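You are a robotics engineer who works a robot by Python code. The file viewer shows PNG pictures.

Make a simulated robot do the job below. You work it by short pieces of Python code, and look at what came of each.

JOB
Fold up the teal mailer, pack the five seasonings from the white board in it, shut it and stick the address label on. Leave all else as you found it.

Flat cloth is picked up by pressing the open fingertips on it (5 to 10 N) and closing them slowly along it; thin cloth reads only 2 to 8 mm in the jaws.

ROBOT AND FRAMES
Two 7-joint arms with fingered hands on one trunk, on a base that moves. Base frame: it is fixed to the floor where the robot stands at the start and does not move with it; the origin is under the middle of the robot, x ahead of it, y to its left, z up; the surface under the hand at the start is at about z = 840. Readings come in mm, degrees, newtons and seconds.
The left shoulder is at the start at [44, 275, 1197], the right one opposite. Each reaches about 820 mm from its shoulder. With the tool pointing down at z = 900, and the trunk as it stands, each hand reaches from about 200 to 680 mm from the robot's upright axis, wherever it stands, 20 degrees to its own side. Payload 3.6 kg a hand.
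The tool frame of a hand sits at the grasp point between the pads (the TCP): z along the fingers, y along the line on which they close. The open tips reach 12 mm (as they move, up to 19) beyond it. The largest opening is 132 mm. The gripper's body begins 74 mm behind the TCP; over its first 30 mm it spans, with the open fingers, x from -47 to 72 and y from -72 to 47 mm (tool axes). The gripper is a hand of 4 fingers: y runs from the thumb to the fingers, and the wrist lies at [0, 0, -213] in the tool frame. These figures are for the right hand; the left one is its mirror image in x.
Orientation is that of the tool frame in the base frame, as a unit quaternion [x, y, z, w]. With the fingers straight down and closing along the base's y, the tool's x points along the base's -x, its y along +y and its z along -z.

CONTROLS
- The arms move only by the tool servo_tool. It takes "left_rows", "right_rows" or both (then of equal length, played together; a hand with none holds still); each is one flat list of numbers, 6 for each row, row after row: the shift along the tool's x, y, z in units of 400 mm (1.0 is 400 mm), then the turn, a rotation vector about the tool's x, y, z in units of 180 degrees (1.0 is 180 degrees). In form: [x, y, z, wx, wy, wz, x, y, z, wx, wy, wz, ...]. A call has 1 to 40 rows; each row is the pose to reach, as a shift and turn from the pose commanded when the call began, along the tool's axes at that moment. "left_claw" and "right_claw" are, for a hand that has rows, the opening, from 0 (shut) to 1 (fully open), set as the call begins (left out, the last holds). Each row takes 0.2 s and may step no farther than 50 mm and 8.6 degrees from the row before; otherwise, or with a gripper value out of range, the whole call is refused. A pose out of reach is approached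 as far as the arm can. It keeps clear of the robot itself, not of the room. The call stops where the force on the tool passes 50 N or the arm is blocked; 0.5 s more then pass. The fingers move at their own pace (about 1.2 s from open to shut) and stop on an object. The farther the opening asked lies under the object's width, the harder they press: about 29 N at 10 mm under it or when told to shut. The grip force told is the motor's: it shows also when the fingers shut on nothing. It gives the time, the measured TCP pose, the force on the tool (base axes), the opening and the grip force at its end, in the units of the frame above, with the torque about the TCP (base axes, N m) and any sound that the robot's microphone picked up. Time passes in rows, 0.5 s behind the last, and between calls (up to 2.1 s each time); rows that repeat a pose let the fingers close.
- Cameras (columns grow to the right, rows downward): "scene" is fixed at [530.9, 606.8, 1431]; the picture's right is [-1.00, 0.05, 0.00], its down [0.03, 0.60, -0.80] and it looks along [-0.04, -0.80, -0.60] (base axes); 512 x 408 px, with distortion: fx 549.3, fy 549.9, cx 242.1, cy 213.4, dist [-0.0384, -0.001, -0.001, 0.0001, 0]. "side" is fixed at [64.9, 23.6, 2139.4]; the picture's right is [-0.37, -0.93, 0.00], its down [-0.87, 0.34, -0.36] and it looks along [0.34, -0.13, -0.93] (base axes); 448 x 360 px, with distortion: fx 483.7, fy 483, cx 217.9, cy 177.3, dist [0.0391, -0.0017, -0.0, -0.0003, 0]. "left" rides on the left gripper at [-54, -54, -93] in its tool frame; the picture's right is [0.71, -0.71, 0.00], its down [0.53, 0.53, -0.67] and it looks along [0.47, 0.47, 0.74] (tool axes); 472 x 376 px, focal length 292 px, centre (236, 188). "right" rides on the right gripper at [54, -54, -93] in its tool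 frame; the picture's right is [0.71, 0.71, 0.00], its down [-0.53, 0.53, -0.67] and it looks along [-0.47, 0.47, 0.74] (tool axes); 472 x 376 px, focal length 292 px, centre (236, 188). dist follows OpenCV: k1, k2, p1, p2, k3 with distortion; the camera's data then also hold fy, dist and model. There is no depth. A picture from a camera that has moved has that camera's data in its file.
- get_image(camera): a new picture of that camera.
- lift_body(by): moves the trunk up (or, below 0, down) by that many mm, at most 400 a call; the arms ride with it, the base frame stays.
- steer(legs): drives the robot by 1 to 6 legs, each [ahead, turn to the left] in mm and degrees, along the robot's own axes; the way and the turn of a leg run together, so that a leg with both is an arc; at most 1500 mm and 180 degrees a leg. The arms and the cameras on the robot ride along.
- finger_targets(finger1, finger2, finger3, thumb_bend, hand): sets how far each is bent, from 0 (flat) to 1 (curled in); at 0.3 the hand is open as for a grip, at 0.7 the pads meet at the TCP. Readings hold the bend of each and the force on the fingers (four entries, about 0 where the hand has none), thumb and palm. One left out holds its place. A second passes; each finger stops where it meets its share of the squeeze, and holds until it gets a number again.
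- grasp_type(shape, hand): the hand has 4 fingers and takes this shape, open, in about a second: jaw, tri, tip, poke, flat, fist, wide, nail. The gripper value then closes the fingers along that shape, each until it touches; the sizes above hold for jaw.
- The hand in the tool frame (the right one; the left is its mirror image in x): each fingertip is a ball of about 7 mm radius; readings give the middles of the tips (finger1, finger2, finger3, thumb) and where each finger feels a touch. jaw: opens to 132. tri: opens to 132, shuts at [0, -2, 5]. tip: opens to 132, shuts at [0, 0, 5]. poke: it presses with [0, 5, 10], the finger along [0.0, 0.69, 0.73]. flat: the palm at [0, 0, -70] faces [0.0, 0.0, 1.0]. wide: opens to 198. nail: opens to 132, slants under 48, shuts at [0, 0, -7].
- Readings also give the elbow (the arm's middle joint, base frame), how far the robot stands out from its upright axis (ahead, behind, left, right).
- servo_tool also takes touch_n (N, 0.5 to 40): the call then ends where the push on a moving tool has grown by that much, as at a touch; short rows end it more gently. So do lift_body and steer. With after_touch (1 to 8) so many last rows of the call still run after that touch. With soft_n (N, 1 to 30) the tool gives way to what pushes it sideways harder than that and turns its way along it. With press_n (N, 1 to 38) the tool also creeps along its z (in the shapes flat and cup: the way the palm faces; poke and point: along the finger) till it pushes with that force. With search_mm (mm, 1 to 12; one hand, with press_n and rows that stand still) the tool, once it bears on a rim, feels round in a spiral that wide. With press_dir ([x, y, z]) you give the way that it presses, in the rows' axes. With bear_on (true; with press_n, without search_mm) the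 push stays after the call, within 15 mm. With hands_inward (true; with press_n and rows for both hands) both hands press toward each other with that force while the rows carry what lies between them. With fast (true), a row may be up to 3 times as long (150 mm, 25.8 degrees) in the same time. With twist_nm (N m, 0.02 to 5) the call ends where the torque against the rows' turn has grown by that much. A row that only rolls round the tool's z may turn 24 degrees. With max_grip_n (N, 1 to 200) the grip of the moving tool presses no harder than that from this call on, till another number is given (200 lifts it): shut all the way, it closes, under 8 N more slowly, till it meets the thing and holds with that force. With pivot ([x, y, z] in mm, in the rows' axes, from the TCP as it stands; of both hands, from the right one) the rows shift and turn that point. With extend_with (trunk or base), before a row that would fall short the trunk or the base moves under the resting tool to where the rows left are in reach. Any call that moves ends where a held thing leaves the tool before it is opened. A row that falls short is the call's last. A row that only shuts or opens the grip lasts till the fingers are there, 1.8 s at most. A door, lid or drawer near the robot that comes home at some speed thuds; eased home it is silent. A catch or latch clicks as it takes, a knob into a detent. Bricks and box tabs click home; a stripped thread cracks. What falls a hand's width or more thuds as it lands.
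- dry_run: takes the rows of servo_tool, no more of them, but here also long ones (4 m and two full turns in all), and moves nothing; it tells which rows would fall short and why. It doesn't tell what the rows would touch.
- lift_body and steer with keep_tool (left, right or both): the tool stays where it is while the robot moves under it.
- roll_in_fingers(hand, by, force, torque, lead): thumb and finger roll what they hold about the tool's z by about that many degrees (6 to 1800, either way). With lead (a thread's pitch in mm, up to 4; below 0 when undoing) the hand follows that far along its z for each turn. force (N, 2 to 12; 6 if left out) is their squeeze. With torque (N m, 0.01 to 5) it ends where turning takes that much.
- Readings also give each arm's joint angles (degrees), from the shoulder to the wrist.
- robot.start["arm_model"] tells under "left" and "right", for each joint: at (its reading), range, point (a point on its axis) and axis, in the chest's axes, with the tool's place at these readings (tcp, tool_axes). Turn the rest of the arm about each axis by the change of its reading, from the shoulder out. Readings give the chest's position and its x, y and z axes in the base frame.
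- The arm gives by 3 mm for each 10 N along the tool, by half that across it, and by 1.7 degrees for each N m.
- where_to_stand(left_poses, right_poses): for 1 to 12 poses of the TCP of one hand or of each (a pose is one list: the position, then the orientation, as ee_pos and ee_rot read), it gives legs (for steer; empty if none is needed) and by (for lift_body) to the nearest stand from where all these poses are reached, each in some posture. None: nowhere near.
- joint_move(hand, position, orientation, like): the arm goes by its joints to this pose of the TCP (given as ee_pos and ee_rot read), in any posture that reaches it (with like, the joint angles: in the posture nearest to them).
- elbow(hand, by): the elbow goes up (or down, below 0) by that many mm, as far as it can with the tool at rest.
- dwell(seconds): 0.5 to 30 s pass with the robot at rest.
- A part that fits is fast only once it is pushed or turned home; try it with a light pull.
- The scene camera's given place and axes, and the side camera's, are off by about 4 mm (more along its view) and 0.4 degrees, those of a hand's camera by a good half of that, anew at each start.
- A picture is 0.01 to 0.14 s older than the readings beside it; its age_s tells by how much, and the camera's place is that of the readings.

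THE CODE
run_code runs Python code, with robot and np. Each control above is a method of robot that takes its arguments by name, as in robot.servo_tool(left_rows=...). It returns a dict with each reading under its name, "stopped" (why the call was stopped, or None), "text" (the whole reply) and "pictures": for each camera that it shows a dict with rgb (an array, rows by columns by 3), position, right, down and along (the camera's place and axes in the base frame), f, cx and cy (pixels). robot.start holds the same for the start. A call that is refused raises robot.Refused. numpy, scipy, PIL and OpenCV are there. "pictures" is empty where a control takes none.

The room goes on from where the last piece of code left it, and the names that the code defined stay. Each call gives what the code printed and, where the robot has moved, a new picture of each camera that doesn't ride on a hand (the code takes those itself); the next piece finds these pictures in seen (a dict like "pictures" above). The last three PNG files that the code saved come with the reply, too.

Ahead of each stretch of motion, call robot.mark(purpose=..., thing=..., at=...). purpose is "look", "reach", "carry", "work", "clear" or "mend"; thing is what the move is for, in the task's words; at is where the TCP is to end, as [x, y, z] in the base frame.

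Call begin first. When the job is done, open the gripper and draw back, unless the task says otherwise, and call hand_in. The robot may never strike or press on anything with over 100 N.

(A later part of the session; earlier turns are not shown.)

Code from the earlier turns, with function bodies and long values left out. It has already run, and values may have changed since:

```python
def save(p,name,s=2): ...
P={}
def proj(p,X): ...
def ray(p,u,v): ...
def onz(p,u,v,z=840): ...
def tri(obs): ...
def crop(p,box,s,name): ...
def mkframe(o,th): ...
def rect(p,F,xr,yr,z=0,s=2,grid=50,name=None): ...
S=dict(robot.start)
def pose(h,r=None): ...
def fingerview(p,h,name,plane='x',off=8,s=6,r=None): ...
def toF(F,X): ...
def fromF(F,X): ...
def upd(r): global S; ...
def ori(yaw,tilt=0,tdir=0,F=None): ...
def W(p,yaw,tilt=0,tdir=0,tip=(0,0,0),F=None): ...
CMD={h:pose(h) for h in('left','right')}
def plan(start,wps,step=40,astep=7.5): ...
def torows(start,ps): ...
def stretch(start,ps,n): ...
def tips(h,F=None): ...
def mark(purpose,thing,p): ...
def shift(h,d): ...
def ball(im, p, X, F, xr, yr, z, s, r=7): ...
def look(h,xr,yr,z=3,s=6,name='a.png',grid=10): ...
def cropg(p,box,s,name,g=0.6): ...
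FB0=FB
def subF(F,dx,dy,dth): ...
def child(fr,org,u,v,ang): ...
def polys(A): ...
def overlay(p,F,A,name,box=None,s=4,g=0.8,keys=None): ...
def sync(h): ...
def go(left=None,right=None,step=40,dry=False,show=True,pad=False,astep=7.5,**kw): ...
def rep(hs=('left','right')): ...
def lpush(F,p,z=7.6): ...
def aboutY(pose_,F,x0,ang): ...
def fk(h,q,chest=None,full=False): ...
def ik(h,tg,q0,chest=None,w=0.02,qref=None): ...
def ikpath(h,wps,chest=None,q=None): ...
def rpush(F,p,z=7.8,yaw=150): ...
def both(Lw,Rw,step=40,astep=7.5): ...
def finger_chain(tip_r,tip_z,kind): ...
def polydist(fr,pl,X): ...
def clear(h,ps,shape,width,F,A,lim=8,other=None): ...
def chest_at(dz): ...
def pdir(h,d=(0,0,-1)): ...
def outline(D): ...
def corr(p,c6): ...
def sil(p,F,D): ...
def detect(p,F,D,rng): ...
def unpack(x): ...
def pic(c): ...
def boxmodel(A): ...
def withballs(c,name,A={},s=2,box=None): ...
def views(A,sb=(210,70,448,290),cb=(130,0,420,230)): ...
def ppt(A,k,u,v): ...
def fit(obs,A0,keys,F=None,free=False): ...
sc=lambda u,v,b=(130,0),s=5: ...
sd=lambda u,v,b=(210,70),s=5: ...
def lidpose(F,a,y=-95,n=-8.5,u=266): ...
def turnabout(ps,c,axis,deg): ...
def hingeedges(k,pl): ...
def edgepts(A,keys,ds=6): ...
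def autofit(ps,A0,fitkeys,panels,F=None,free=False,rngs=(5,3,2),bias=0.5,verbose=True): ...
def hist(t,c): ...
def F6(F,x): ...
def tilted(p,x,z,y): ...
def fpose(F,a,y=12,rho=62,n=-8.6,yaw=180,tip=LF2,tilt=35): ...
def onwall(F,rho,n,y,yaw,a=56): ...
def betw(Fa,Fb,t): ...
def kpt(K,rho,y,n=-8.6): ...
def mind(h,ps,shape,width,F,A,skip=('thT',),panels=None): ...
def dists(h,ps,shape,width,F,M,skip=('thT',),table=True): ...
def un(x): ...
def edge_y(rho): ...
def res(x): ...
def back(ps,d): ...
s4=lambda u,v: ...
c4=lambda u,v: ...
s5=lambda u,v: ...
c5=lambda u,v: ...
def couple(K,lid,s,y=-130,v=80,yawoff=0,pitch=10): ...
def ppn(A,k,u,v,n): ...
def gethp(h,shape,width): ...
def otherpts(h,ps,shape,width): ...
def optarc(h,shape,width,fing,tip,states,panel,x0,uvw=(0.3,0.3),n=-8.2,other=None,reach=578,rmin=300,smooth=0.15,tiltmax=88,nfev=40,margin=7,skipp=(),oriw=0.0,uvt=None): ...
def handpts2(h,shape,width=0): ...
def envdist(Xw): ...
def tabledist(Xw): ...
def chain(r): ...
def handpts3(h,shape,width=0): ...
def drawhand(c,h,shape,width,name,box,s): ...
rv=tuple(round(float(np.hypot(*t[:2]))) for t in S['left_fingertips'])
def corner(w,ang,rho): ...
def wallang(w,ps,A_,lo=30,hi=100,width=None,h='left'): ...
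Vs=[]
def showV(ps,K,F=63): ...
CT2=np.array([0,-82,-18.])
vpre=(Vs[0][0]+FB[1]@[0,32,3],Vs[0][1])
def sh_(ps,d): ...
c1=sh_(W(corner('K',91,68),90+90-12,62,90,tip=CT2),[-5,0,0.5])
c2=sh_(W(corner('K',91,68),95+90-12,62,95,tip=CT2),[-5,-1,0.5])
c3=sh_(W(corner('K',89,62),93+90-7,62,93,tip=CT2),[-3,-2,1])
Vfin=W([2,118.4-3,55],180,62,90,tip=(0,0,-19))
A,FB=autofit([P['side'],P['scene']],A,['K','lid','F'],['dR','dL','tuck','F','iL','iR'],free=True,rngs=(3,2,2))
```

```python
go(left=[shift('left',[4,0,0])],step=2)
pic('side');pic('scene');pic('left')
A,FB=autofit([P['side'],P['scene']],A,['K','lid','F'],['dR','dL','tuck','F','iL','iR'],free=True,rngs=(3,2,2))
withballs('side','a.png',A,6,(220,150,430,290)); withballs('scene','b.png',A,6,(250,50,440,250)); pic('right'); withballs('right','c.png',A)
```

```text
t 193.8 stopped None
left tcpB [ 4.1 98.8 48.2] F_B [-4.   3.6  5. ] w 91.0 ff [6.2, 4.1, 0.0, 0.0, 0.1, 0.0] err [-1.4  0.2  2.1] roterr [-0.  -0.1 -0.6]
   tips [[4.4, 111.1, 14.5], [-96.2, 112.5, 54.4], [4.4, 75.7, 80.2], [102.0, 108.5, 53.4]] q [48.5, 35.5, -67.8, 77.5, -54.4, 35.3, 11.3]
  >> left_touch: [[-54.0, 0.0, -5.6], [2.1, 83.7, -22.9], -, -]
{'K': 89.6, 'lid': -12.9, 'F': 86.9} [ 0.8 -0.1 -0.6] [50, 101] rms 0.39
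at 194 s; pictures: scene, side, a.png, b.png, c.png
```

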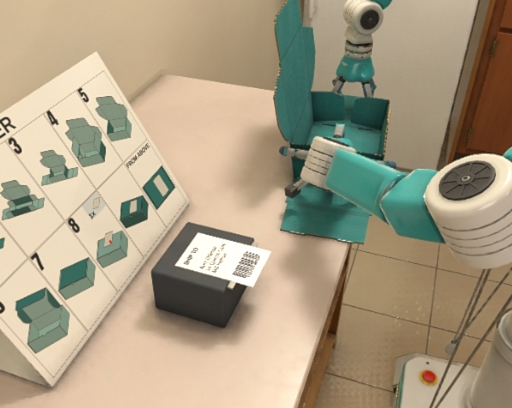

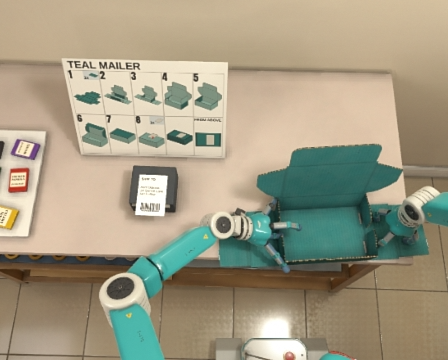

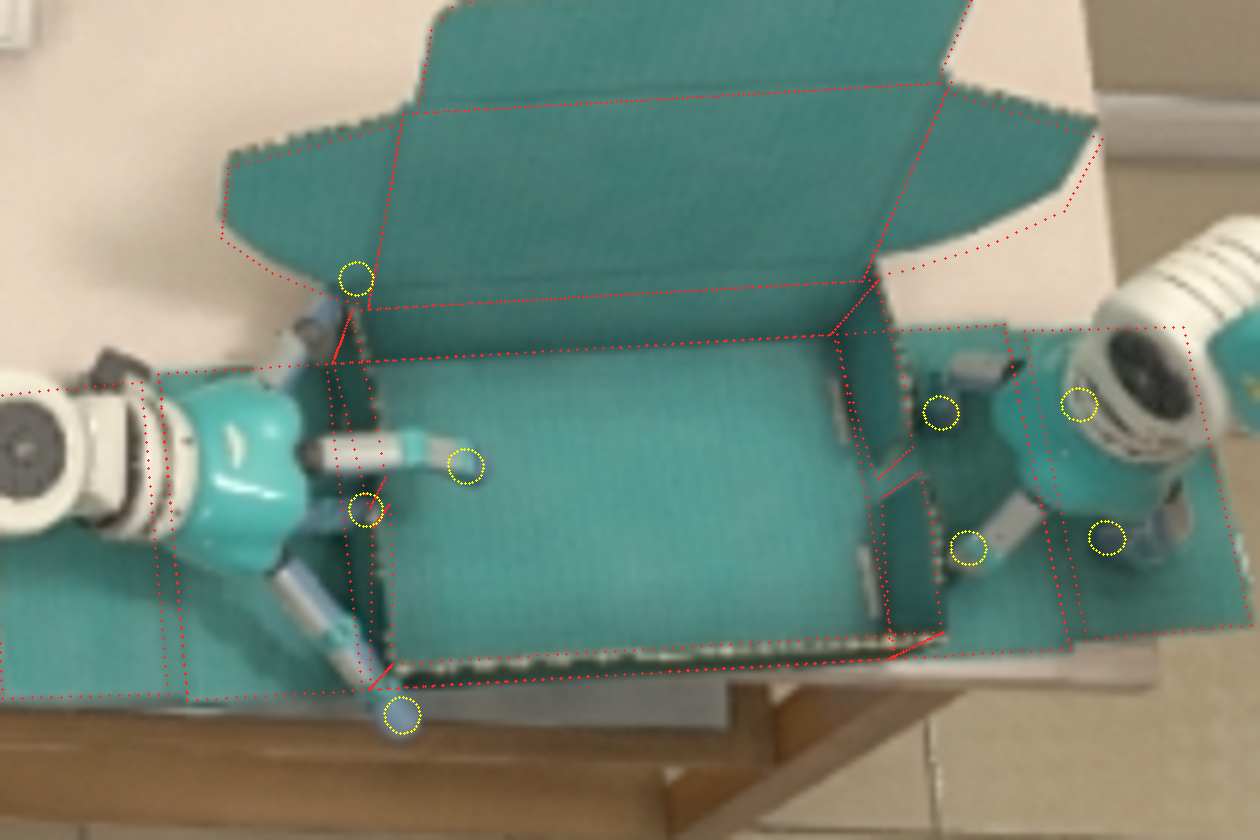

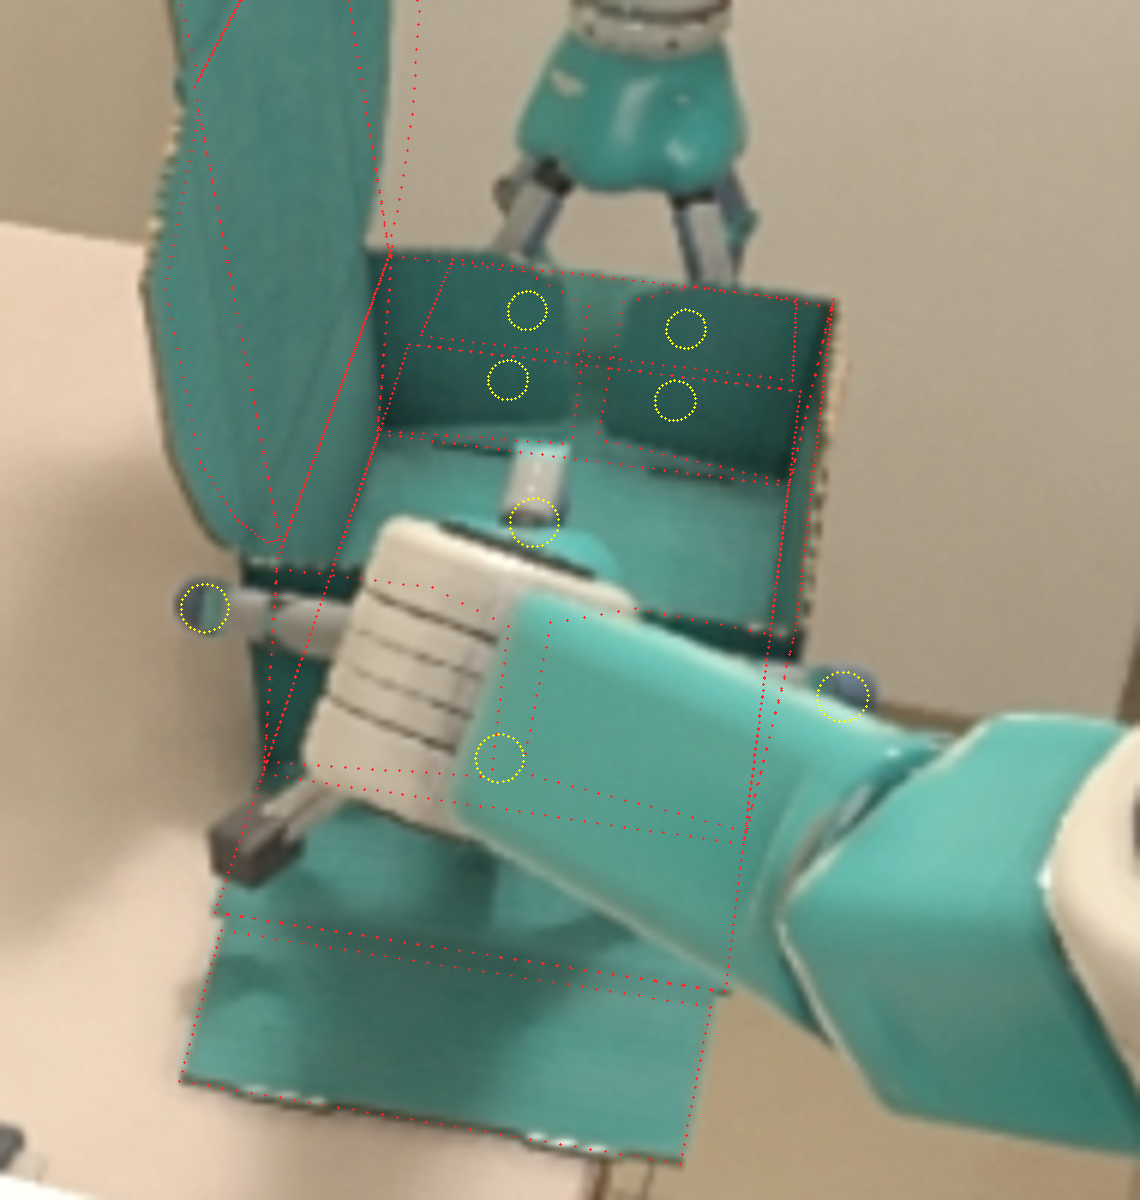

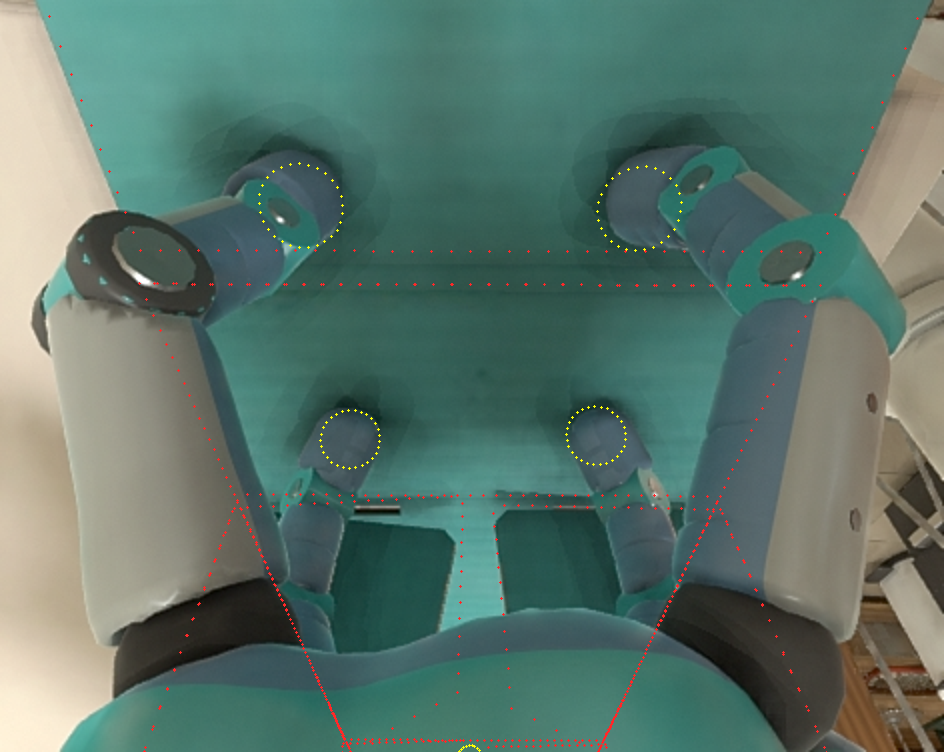

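```python
A=autofit([P['side'],P['scene']],dict(A,K=81,lid=0),['K','lid'],['dR','dL','tuck'],rngs=(4,3,2))
rr=(25,80,80,25); ZU=chain(80)[-1][1]
def stR(s,phi): return dict(A,sR=s,rR=phi/2,iR=phi/2,eFR=max(84,min(90,s)),eKR=max(84,min(90,s)))
def rollpose(s,phi,u,t,lean=270,xc=-3,n=-8.2):
    p=ppn(stR(s,phi),'iR',u,xc,n)
    if lean==270: return W(p,135,t,270,tip=(-40,40,ZU))
    return W(p+[-56.6+(270-lean)*0.3,0,0],lean-135,t,lean,tip=(0,80,ZU))
sw=[(0,0,61,64,232),(12,0,61,64,238),(26,0,61,63,248),(40,0,61,62,258),(55,0,61,60,270),(70,0,61,57,270),(82,0,61,54,270),(90,4,61,50,270),(90,25,60,44,270),(90,50,58,34,270),(90,75,56,22,270),(90,95,55,12,270),(90,112,56,5,270),(90,126,60,1,270),(90,138,64,0,270)]
shd=fk('right',S['right_joint angles'],None,True)[2][1]; OLV=(pose('left'),'cust',rv)
swp=[rollpose(*a) for a in sw]
for a,ps in zip(sw,swp):
    T=toF(FB,np.array([[25,0,5],[0,80,ZU],[-80,0,ZU]])@ps[1].T+ps[0])
    print(a,round(np.linalg.norm(ps[0]-213*ps[1][:,2]-shd)),np.round(T).tolist(),clear('right',ps,'cust',rr,FB,stR(*a[:2]),9,other=OLV))
```

```text
{'K': 79.3, 'lid': 1.2} [] [84, 65] rms 0.50
(0, 0, 61, 64, 232) 582 [[-35.0, -315.0, -75.0], [-48.0, -268.0, -7.0], [41.0, -338.0, -7.0]] iR/f2c:-1 iR/f2T:0 iR/f2b:0
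(12, 0, 61, 64, 238) 576 [[-32.0, -311.0, -44.0], [-50.0, -266.0, 24.0], [46.0, -326.0, 24.0]] iR/f2T:0 iR/f2c:1 iR/f2b:4
(26, 0, 61, 63, 248) 574 [[-28.0, -299.0, -9.0], [-53.0, -257.0, 59.0], [52.0, -299.0, 59.0]] iR/f2T:0 iR/f2c:3 iR/f2b:7
(40, 0, 61, 62, 258) 571 [[-24.0, -277.0, 23.0], [-56.0, -239.0, 90.0], [55.0, -262.0, 90.0]] iR/f2T:0 iR/f2c:5
(55, 0, 61, 60, 270) 569 [[-21.0, -245.0, 51.0], [-60.0, -212.0, 118.0], [54.0, -212.0, 118.0]] iR/f2T:0 iR/f3T:0 iR/f2c:7 iR/f3c:7
(70, 0, 61, 57, 270) 541 [[-21.0, -215.0, 73.0], [-60.0, -178.0, 138.0], [54.0, -178.0, 138.0]] iR/f2T:0 iR/f3T:0 iR/f2c:8 iR/f3c:8
(82, 0, 61, 54, 270) 520 [[-21.0, -189.0, 84.0], [-60.0, -149.0, 147.0], [54.0, -149.0, 147.0]] iR/f2T:0 iR/f3T:0 iR/f2c:8 iR/f3c:8
(90, 4, 61, 50, 270) 504 [[-21.0, -168.0, 90.0], [-60.0, -124.0, 150.0], [54.0, -124.0, 150.0]] iR/f2T:0 iR/f3T:0 iR/f2c:9 iR/f3c:9
(90, 25, 60, 44, 270) 489 [[-21.0, -151.0, 91.0], [-60.0, -100.0, 146.0], [54.0, -100.0, 146.0]] iR/f2T:0 iR/f3T:0 iR/f2c:9 iR/f3c:9
(90, 50, 58, 34, 270) 475 [[-21.0, -136.0, 86.0], [-60.0, -77.0, 131.0], [54.0, -77.0, 131.0]] iR/f2T:0 iR/f3T:0 iR/f2c:8 iR/f3c:8
(90, 75, 56, 22, 270) 468 [[-21.0, -130.0, 77.0], [-60.0, -63.0, 109.0], [54.0, -63.0, 109.0]] iR/f2T:0 iR/f3T:0 rR/f1T:2 rR/thT:2 sR/f1T:2 sR/thT:2 eKR/thT:5
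(90, 95, 55, 12, 270) 468 [[-21.0, -130.0, 69.0], [-60.0, -58.0, 89.0], [54.0, -58.0, 89.0]] iR/f2T:0 iR/f3T:0 sR/f1T:2 sR/thT:2 eFR/f1T:5 eKR/thT:5 rR/f1T:6
(90, 112, 56, 5, 270) 471 [[-21.0, -132.0, 60.0], [-60.0, -58.0, 71.0], [54.0, -58.0, 71.0]] iR/f2T:0 iR/f3T:0 sR/f1T:3 sR/thT:3 eFR/f1T:6 eKR/thT:6 iR/f2c:6
(90, 126, 60, 1, 270) 477 [[-21.0, -133.0, 49.0], [-60.0, -59.0, 55.0], [54.0, -59.0, 55.0]] iR/f2T:0 iR/f3T:0 iR/f2c:4 iR/f3c:4 sR/f1T:5 sR/thT:5 eFR/f1T:8
(90, 138, 64, 0, 270) 481 [[-21.0, -137.0, 37.0], [-60.0, -63.0, 41.0], [54.0, -63.0, 41.0]] iR/f2T:0 iR/f3T:0 iR/f2c:3 iR/f3c:3 iR/f2b:5 iR/f3b:5 sR/f1T:9
at 194 s; pictures: none, as the robot has not moved
```

```python
sw=[(0,0,61,67,232),(12,0,61,66,238),(26,0,61,64,248),(40,0,61,62,258),(55,0,61,60,270),(70,0,61,57,270),(82,0,61,54,270),(90,4,61,50,270),(90,25,59,44,270),(90,50,56,34,270),(90,75,53,22,270),(90,95,52,12,270),(90,112,55,5,270),(90,126,61,1,270),(90,138,67,0,270)]
s0=rollpose(*sw[0]); Rpre=sh_(s0,[-5,-34,4])
Rw=[shift('right',[0,0,14])+(14,),W([0,-215,50],132,10,260),W([-5,-300,50],118,38,245),Rpre]
for p_ in plan(CMD['right'],Rw,20): print(np.round(toF(FB,p_[0])),clear('right',p_,'jaw',76,FB,A,10))
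print(clear('right',Rpre,'cust',rr,FB,A,25))
go(right=Rw,dry=True)
mark('reach','teal mailer: under the end of the right side flap',Rpre[0])
go(right=Rw,step=35)
upd(robot.finger_targets(hand='right',finger1=0.59,finger2=0.235,finger3=0.235,thumb_bend=0.59)); print(S['right_fingertips'],S['right_bend']); rep()
pic('side');pic('scene');pic('right')
A,FB=autofit([P['side'],P['scene']],A,['K','lid','F'],['dR','dL','tuck','F','iL','iR','sR'],free=True,rngs=(6,3,2,2))
withballs('side','a.png',A,5,(210,130,448,310)); withballs('right','c.png',A)
```

```text
[   1. -190.   25.] iR/f1T:10 iR/thT:10 sR/f2T:10 sR/f3T:10
[   0. -202.   37.] 
[  -0. -215.   50.] 
[  -1. -232.   50.] 
[  -2. -249.   50.] 
[  -3. -266.   50.] 
[  -4. -283.   50.] 
[  -5. -300.   50.] 
[  -8. -309.   33.] 
[ -11. -318.   15.] 
[ -14. -327.   -2.] 
[ -17. -336.  -20.] 
[ -20. -346.  -37.] 
[ -23. -355.  -55.] 
iR/f2T:13 iR/f2c:22
13 rows every row is in reach []
t 195.9 stopped stopped in row 6 (left hand): the held thing left the tool; the commanded pose is now the measured one
right tcpB [  -2.1 -231.8   43.8] F_B [ 0.1 -0.2 -0.1] w 76.2 ff [0.0, 0.0, 0.0, 0.0, 0.0, 0.0] err [0. 0. 0.] roterr [0. 0. 0.]
   tips [[-35.3, -257.5, 29.4], [-30.4, -197.1, 46.0], [31.8, -203.1, 48.4], [27.0, -264.5, 31.2]] q [90.4, 56.0, -127.4, 86.5, -48.2, 32.2, 64.7]
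[[24.5, 0.0, 4.7], [-0.4, 79.7, 2.0], [-80.4, 0.3, 1.5], [0.1, -25.5, 4.8]] [0.59, 0.23, 0.23, 0.59]
t 197.9 stopped None
left tcpB [ 7.1 96.  48.2] F_B [ 0.6 -0.6  4.9] w 92.0 ff [5.3, 0.1, 0.0, 0.1, 1.0, 0.0] err [ 3.3 -2.8  2.1] roterr [-0.   0.   0.2]
   tips [[7.7, 107.3, 14.2], [-93.1, 108.0, 55.1], [8.0, 72.8, 80.1], [106.0, 108.7, 54.2]] q [48.4, 35.1, -67.8, 77.2, -54.5, 34.5, 11.5]
right tcpB [  -2.6 -229.4   43.2] F_B [-0.  -0.9 -0.6] w 20.1 ff [0.1, 0.0, 0.0, 0.0, 0.0, 0.1] err [-0.5  2.4 -0.6] roterr [ 0. -0.  0.]
   tips [[-21.1, -243.0, 33.5], [-53.0, -168.8, 54.6], [59.0, -180.2, 58.9], [13.9, -247.4, 34.3]] q [90.6, 55.9, -127.5, 86.6, -48.2, 32.2, 64.9]
  >> left_touch: [[-52.5, 0.5, -5.6], -, -, [3.0, -89.2, -17.2]]
{'K': 74.0, 'lid': 0.0, 'F': 79.6} [ 5.1 -9.2  1.6] [137, 159] rms 0.44
at 198 s; pictures: scene, side, a.png, c.png
```

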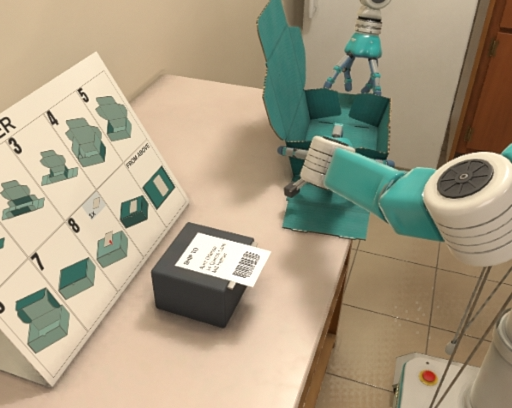

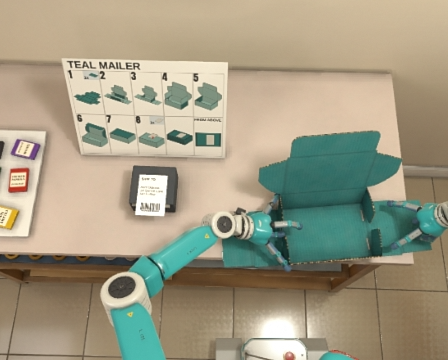

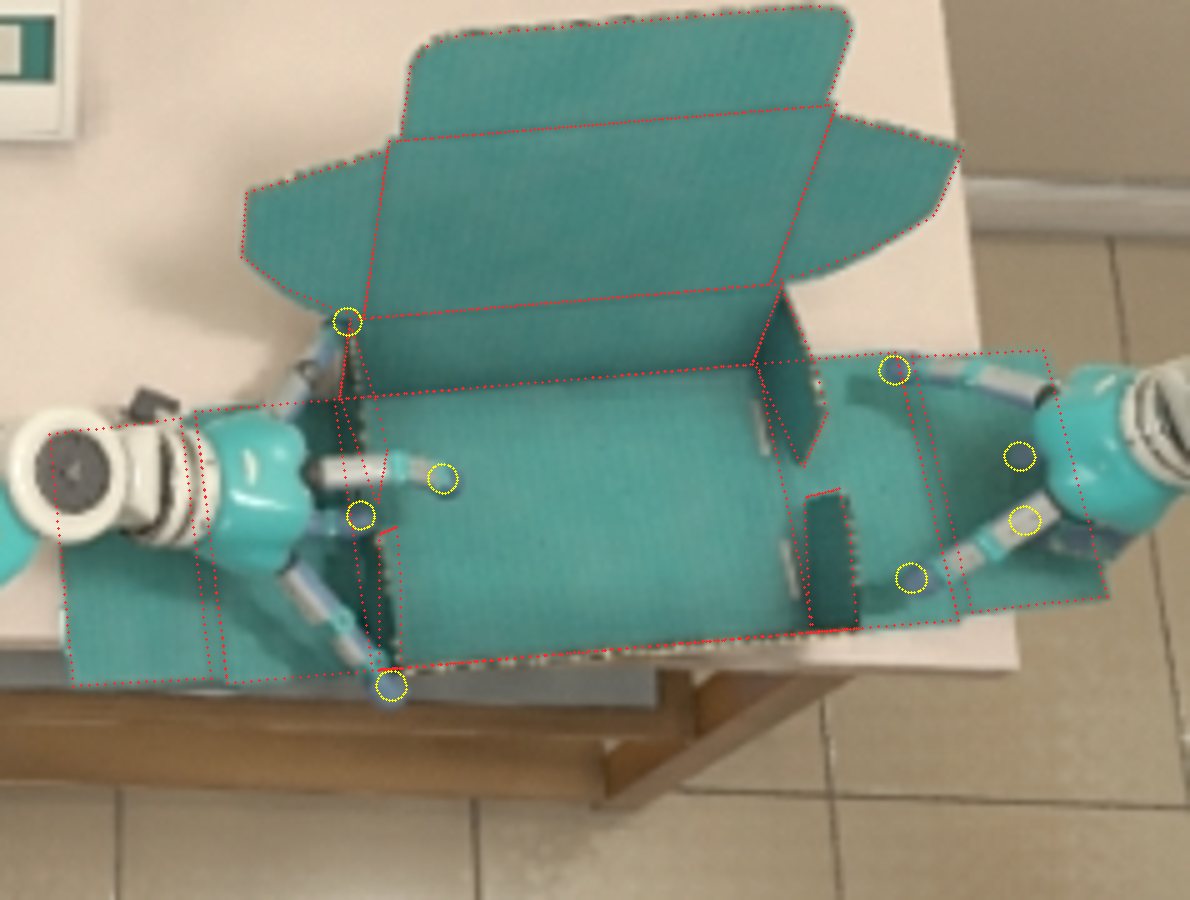

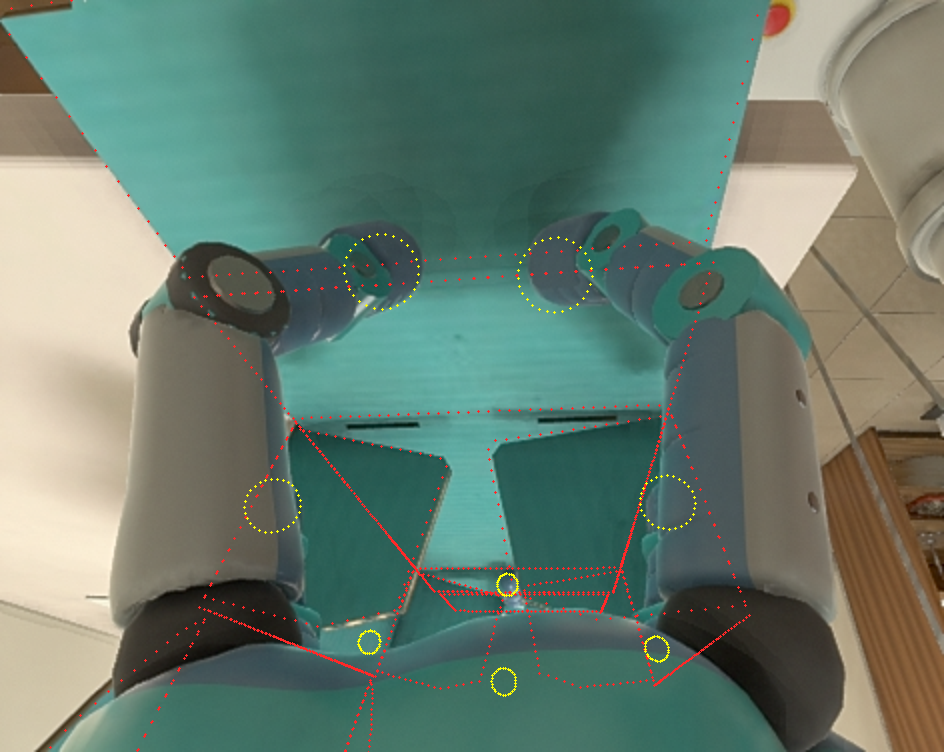

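```python
sync('right'); CMD['left']=pose('left')
print(np.round(tips('right')),np.round(tips('left')),S['left_bend'],S['left_fingertips'])
for x in(-100,0,100): print(toF(FB,fromF(FB0,[x-120,-291-0.047*(x-120),0])))
rv2=(50,100,41,98)
def showV2(ps,K,F): print(wallang('K',ps,A,width=rv2),wallang('F',ps,A,width=rv2),np.round(toF(FB,np.array([[-50,0,6],[0,100,-12],[0,-98,-12]])@ps[1].T+ps[0])).tolist(),clear('left',ps,'cust',rv2,FB,dict(A,K=K,F=F,eKL=90,eFL=90),8))
print(toF(FB,fromF(FB,toF(FB,pose('left')[0]))+pose('left')[1]@[0,0,-19]))
for dy in(0,-2,-4):
  for dx in(2,4):
    ps=W([dx,118.4+dy,66],180,58,90,tip=(0,0,-19)); print(dx,dy,end=' '); showV2(ps,85,87)
```

```text
[[ -33. -233.   33.]
 [ -62. -158.   55.]
 [  49. -172.   59.]
 [   2. -238.   34.]] [[  6. 116.  14.]
 [-95. 120.  55.]
 [  5.  82.  80.]
 [104. 115.  54.]] [0.52, 0.0, 0.5, 0.05] [[-35.3, -0.7, 6.0], [-0.1, 100.1, -14.7], [39.1, -0.6, 5.5], [-0.1, -99.0, -13.2]]
[-136.9 -219.6    0. ]
[ -37.6 -231.8    0. ]
[  61.8 -243.9    0. ]
[  5.3 121.8  57.1]
2 0 86.0 86.5 [[2.0, 124.0, 10.0], [-98.0, 112.0, 62.0], [100.0, 112.0, 62.0]] K/thb:0 K/thc:0 eKL/f1T:0 eKL/thb:0 eKL/thc:0 F/f2b:1 F/f2c:1
4 0 84.0 88.0 [[4.0, 124.0, 10.0], [-96.0, 112.0, 62.0], [102.0, 112.0, 62.0]] F/f2c:-1 eFL/f2c:-1 F/f2b:0 K/thb:0 eFL/f2b:0 eKL/f1T:0 eKL/thb:0
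2 -2 88.0 88.5 [[2.0, 122.0, 10.0], [-98.0, 110.0, 62.0], [100.0, 110.0, 62.0]] K/thb:-2 eKL/f1T:-2 eKL/thb:-2 F/f2b:-1 F/f2c:-1 K/thc:-1 eFL/f2b:-1
4 -2 86.0 90.0 [[4.0, 122.0, 10.0], [-96.0, 110.0, 62.0], [102.0, 110.0, 62.0]] F/f2b:-2 F/f2c:-2 eFL/f2b:-2 eFL/f2c:-2 eKL/f1T:-2 K/thb:-1 eKL/thb:-1
2 -4 90.0 90.5 [[2.0, 120.0, 10.0], [-98.0, 108.0, 62.0], [100.0, 108.0, 62.0]] K/thb:-4 eKL/thb:-4 F/f2b:-3 eFL/f2b:-3 eKL/f1T:-3 F/f2c:-2 K/thc:-2
4 -4 88.0 92.0 [[4.0, 120.0, 10.0], [-96.0, 108.0, 62.0], [102.0, 108.0, 62.0]] F/f2b:-4 eFL/f2b:-4 eKL/f1T:-4 F/f2c:-3 K/thb:-3 eFL/f2c:-3 eKL/thb:-3
at 198 s; pictures: none, as the robot has not moved
```

```python
Rh=shift('right',[14,28,-20])
print(clear('right',Rh,'cust',rr,FB,A,10))
mark('mend','teal mailer: hold the right flap while the walls are taken again',Rh[0])
go(right=[shift('right',[12,26,-8]),Rh],step=20,show=False)
go(right=[CMD['right']]*2,press_n=18,press_dir=pdir('right'),bear_on=True)
V2=W([3,116.5,68.5],180,58,90,tip=(0,0,-19))
mark('mend','teal mailer: hold front and back walls upright',V2[0])
go(left=[W([4.5,121,70],180,58,90,tip=(0,0,-19))],step=7,show=False)
upd(robot.finger_targets(hand='left',finger1=0.44,finger2=0.0,thumb_bend=0.0))
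go(left=[V2],step=2.5); print(S['left_fingertips'])
pic('side');pic('scene');pic('left')
A,FB=autofit([P['side'],P['scene']],dict(A,K=83,F=85),['K','lid','F'],['dR','dL','tuck','F','iL','iR','sR'],free=True,rngs=(8,5,3,2))
withballs('side','a.png',A,5,(210,130,448,310)); withballs('scene','b.png',A,6,(250,50,440,250)); withballs('left','c.png',A)
```

```text
eFR/f2T:1 iR/f1T:3 rR/f1T:3 iR/thT:4 rR/thT:5 sR/f1T:5 table/f1T:6
t 200.0 stopped None
right tcpB [   1.2 -194.2   19.2] F_B [-2.2 -2.1 13.9] w 18.1 ff [9.4, 0.0, 0.0, 0.0, 4.9, 0.1] err [-0.5 -0.9  4.1] roterr [0. 0. 0.]
   tips [[-16.9, -206.9, 10.5], [-47.5, -132.0, 29.9], [64.1, -146.9, 35.2], [15.9, -211.8, 11.1]] q [87.8, 49.5, -126.6, 81.5, -48.0, 30.4, 66.9]
  >> right_touch: [[20.9, -3.1, 10.8], -, -, [4.1, -24.9, 11.8]]
t 203.3 stopped stopped in row 2 (left hand): the held thing left the tool; the commanded pose is now the measured one
left tcpB [  3.2 107.2  56.7] F_B [-0.7  0.9  0.8] w 97.3 ff [0.0, 0.7, 0.0, 0.0, 0.4, 0.0] err [0. 0. 0.] roterr [0. 0. 0.]
   tips [[3.4, 128.1, 12.9], [-95.1, 117.6, 62.8], [3.6, 82.1, 87.2], [102.5, 118.2, 64.0]] q [52.6, 37.5, -72.7, 81.1, -57.8, 30.9, 19.6]
  >> left_touch: [-, [3.2, 87.5, -15.8], -, [2.9, -92.8, -15.1]]
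[[-48.3, 0.0, 5.0], [0.1, 98.3, -11.9], [39.1, -0.6, 5.5], [0.1, -99.3, -13.5]]
{'K': 76.5, 'lid': -0.7, 'F': 82.7} [-0.1  0.   0.1] [141, 151] rms 0.60
at 203 s; pictures: scene, side, a.png, b.png, c.png
```

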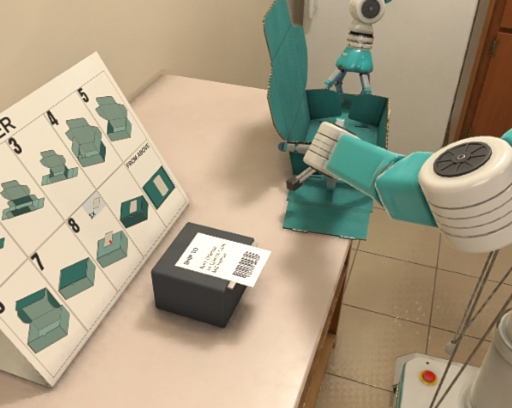

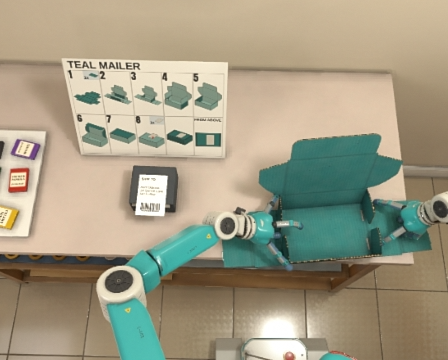

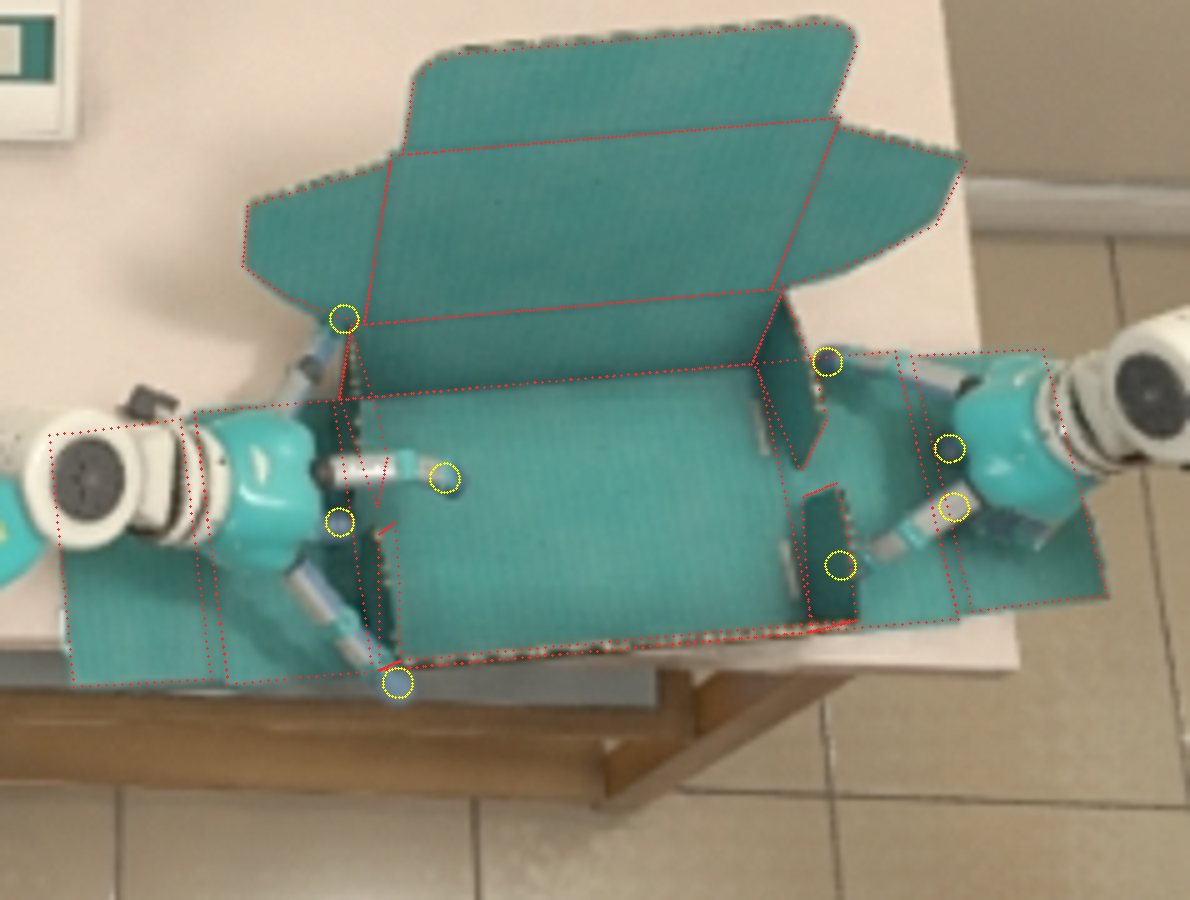

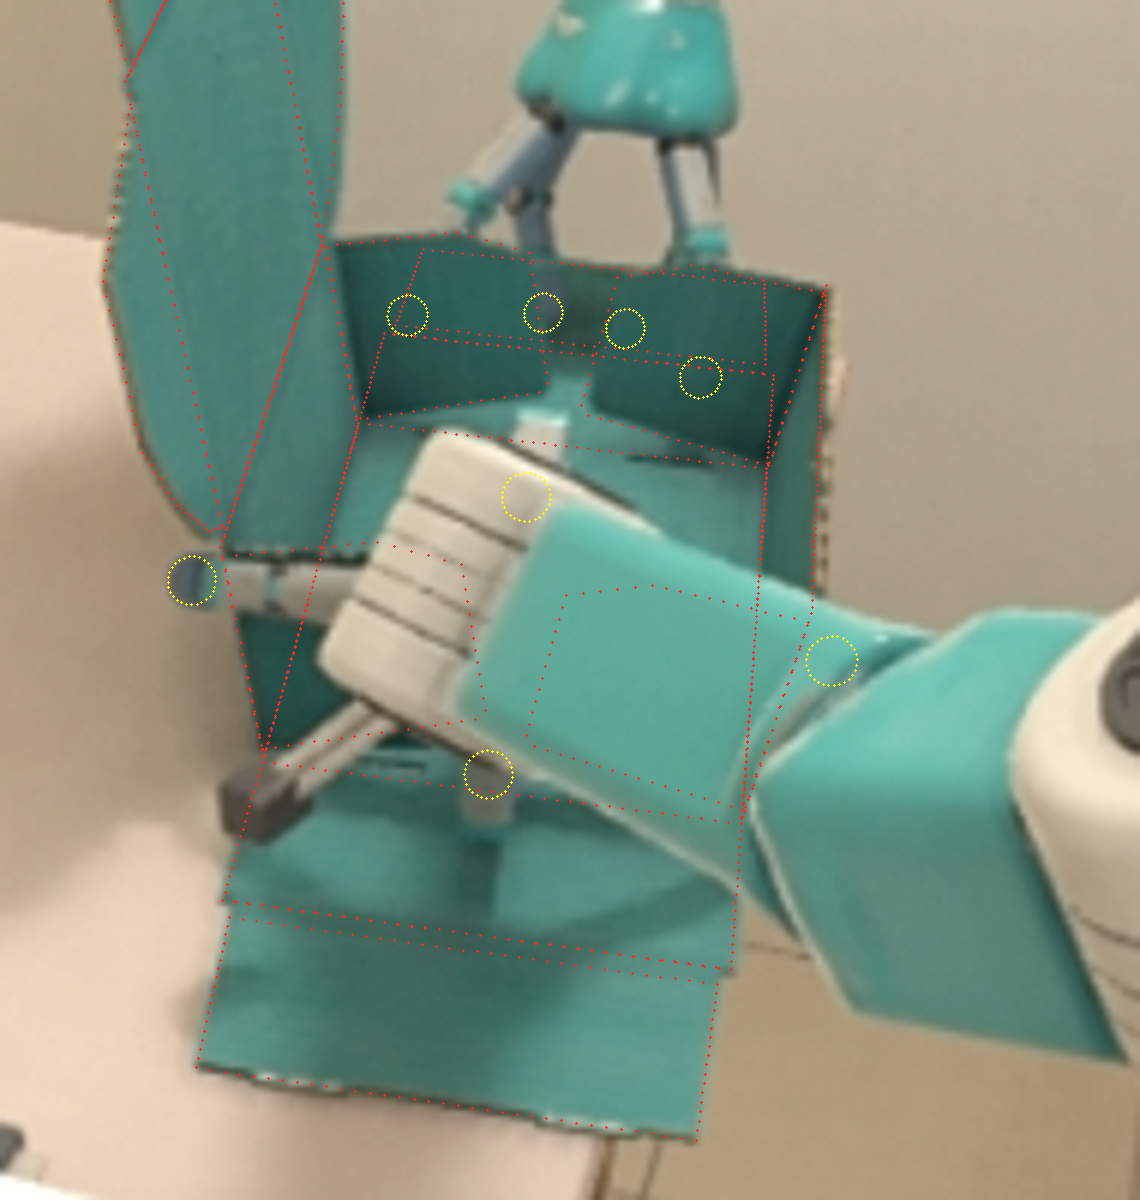

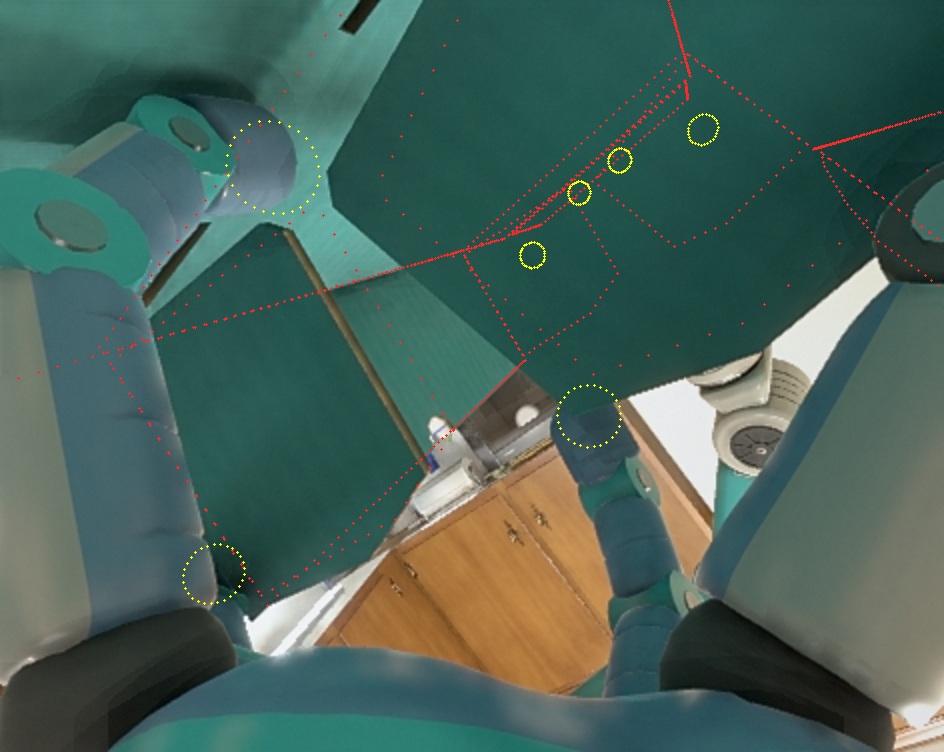

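```python
CMD['left']=pose('left')
go(left=[shift('left',[-1.6,-6,0])],step=3)
if not S['stopped']:
    go(left=[CMD['left']]*2,press_n=10,press_dir=pdir('left'),bear_on=True)
pic('side');pic('scene');pic('left')
A,FB=autofit([P['side'],P['scene']],dict(A,K=83,F=86),['K','lid','F'],['dR','dL','tuck','F','iL','iR','sR'],free=True,rngs=(8,5,3,2))
withballs('side','a.png',A,5,(210,130,448,310)); withballs('scene','b.png',A,6,(250,50,440,250))
```

```text
t 204.2 stopped None
left tcpB [  2.1 103.3  56.6] F_B [-0.3  4.6  0. ] w 96.3 ff [0.1, 2.4, 0.0, 0.0, 1.3, 0.0] err [ 0.2  2.2 -0.1] roterr [0.  0.  0.1]
   tips [[2.3, 124.2, 12.8], [-93.0, 112.3, 61.6], [2.6, 78.1, 87.1], [101.5, 114.2, 63.9]] q [52.8, 37.2, -73.1, 81.2, -58.1, 30.3, 20.2]
  >> left_touch: [-, [1.8, 84.2, -19.0], -, [1.9, -88.5, -18.9]]
t 205.0 stopped None
left tcpB [  1.5 103.5  51.6] F_B [-1.   6.2  9.4] w 93.6 ff [6.7, 2.4, 0.0, 0.0, 1.0, 0.0] err [-0.1  2.2  2.2] roterr [0. 0. 0.]
   tips [[2.2, 122.2, 9.5], [-100.1, 116.0, 58.6], [1.8, 78.3, 82.0], [99.1, 113.0, 57.8]] q [52.7, 36.6, -73.1, 80.3, -58.1, 30.6, 19.6]
  >> left_touch: [[-62.2, 0.1, -7.4], [3.3, 84.6, -21.1], -, [2.2, -88.4, -20.4]]
{'K': 78.9, 'lid': 0.7, 'F': 84.5} [-0.2  0.1 -0. ] [142, 147] rms 0.52
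at 205 s; pictures: scene, side, a.png, b.png
```

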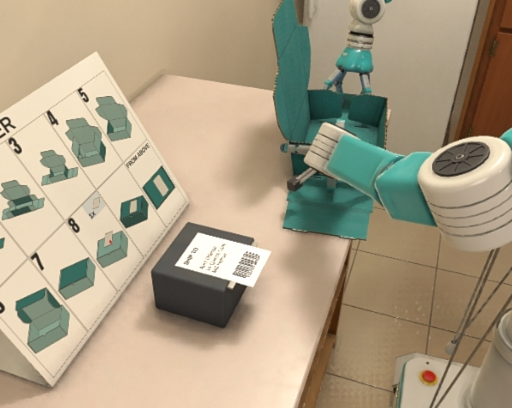

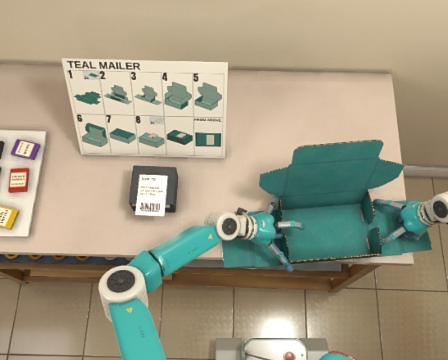

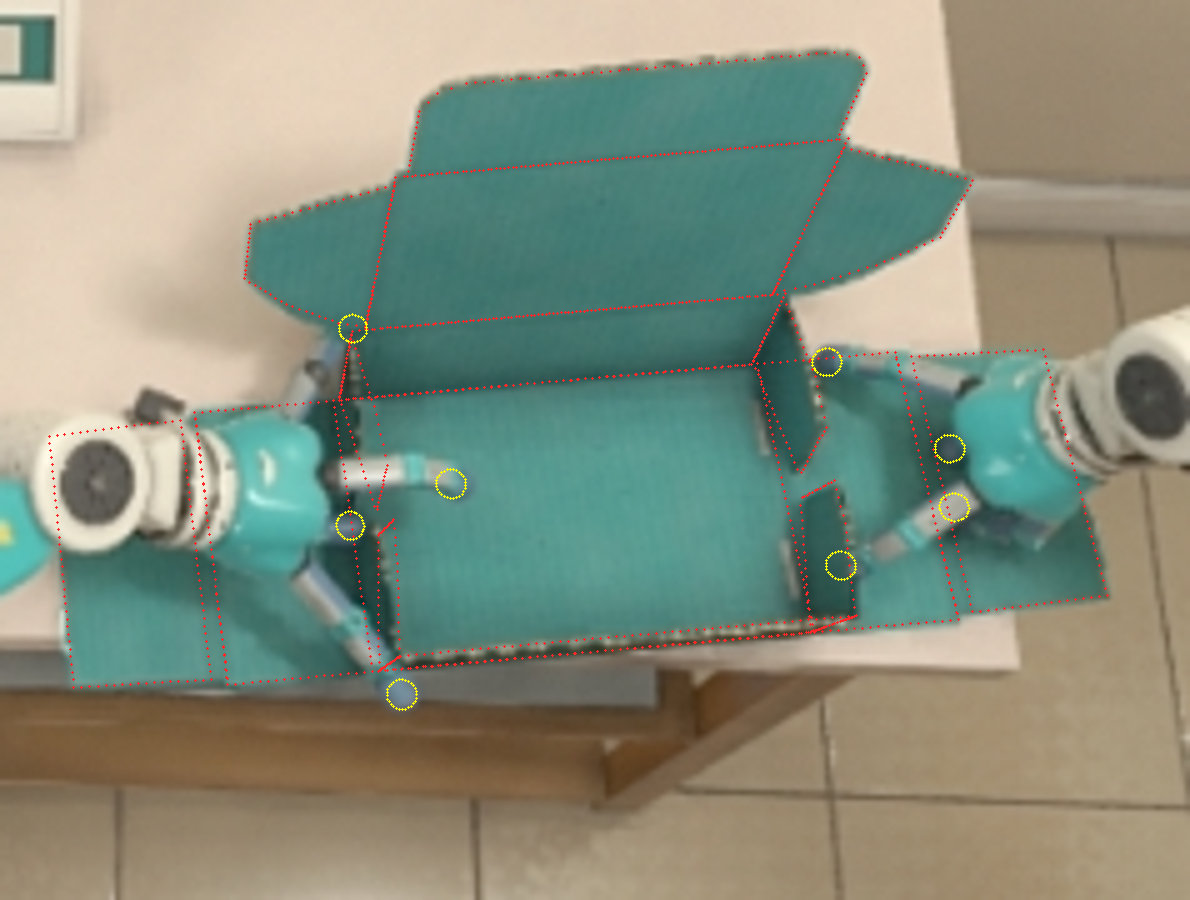

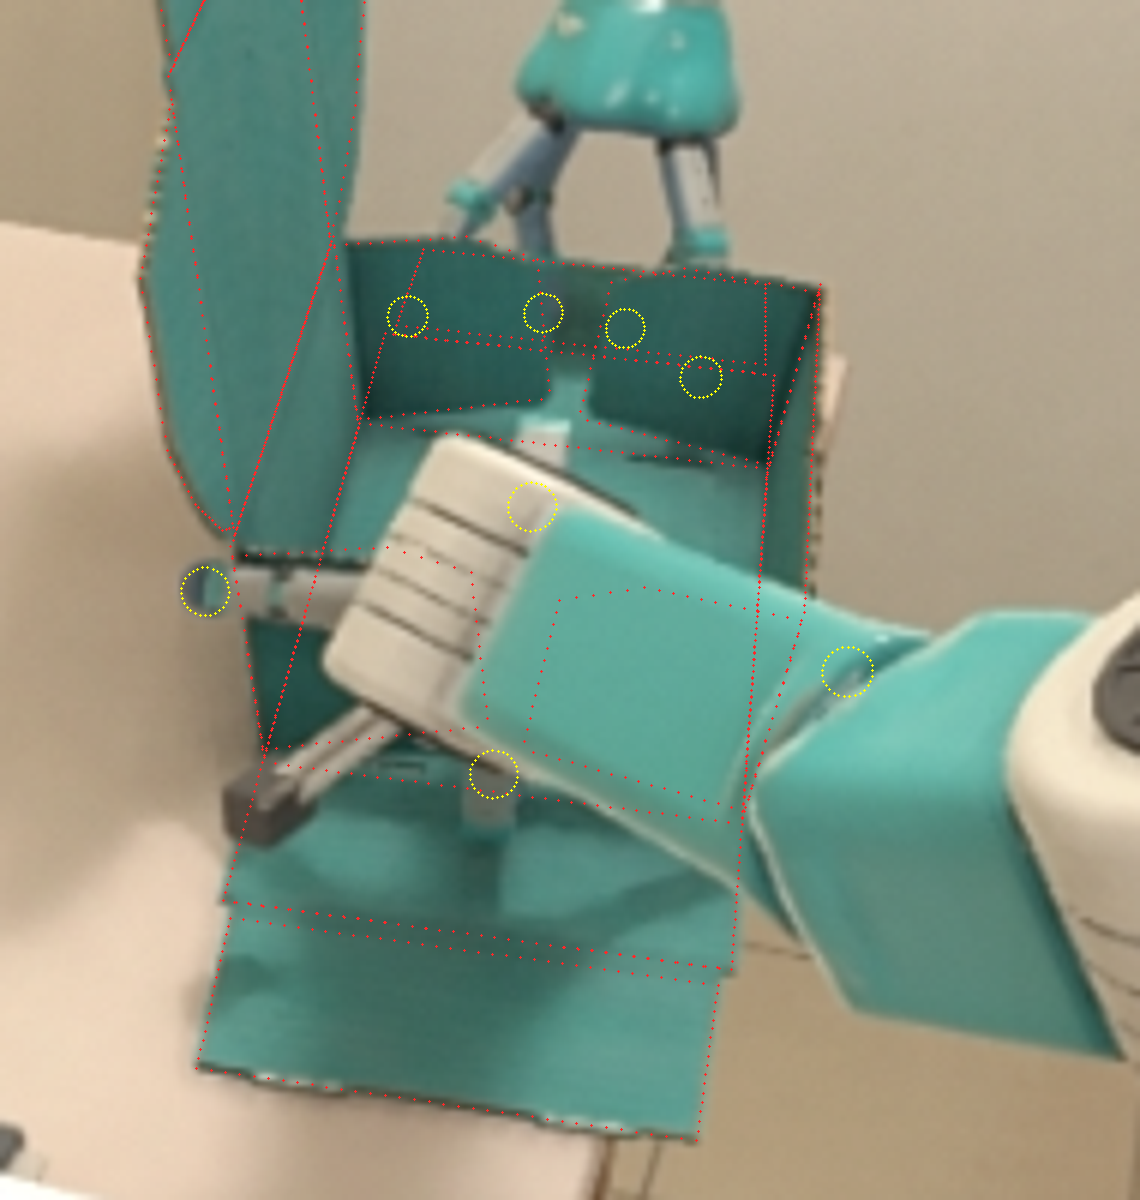

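```python
c0=CMD['left']
go(left=[sh_(c0,[0,0,5]),sh_(c0,[-2.5,-5.5,5]),sh_(c0,[-2.5,-5.5,-1.5]),sh_(c0,[-2.5,-4.5,-1.5])],step=7)
pic('side');pic('scene');pic('left')
A,FB=autofit([P['side'],P['scene']],dict(A,K=83,F=86),['K','lid','F'],['dR','dL','tuck','F','iL','iR','sR'],free=True,rngs=(8,5,3,2))
withballs('side','a.png',A,5,(210,130,448,310)); withballs('left','c.png',A); rep(['right'])
```

```text
t 206.3 stopped None
left tcpB [ 1.2 99.5 52.5] F_B [-1.8  8.7 12.4] w 97.7 ff [12.1, 4.9, 0.0, 0.0, 1.9, 0.1] err [1.8 2.8 4.6] roterr [ 0.3 -0.   0. ]
   tips [[1.1, 119.9, 10.2], [-101.0, 112.8, 60.7], [1.5, 74.1, 82.7], [102.0, 111.0, 60.3]] q [53.1, 36.3, -73.6, 80.3, -58.4, 30.3, 20.2]
  >> left_touch: [[-61.5, -0.3, -7.1], [2.8, 84.4, -23.6], -, [3.3, -86.8, -24.3]]
{'K': 79.6, 'lid': 1.0, 'F': 84.2} [-1.2 -0.6  0.4] [142, 156] rms 0.52
t 206.3 stopped None
right tcpB [   1.  -194.1   19. ] F_B [-1.5 -4.9 18.1] w 17.7 ff [14.4, 0.1, 0.0, 0.0, 4.7, 0.0] err [-0.3 -1.2  3.9] roterr [-0.3 -0.   0.3]
   tips [[-17.0, -206.8, 10.3], [-47.4, -131.7, 29.3], [64.2, -146.9, 34.9], [15.7, -211.8, 11.0]] q [87.5, 49.3, -126.5, 80.9, -48.0, 30.7, 66.6]
  >> right_touch: [[20.7, -4.5, 12.4], -, -, [5.0, -24.3, 12.0]]
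at 206 s; pictures: scene, side, a.png, c.png
```

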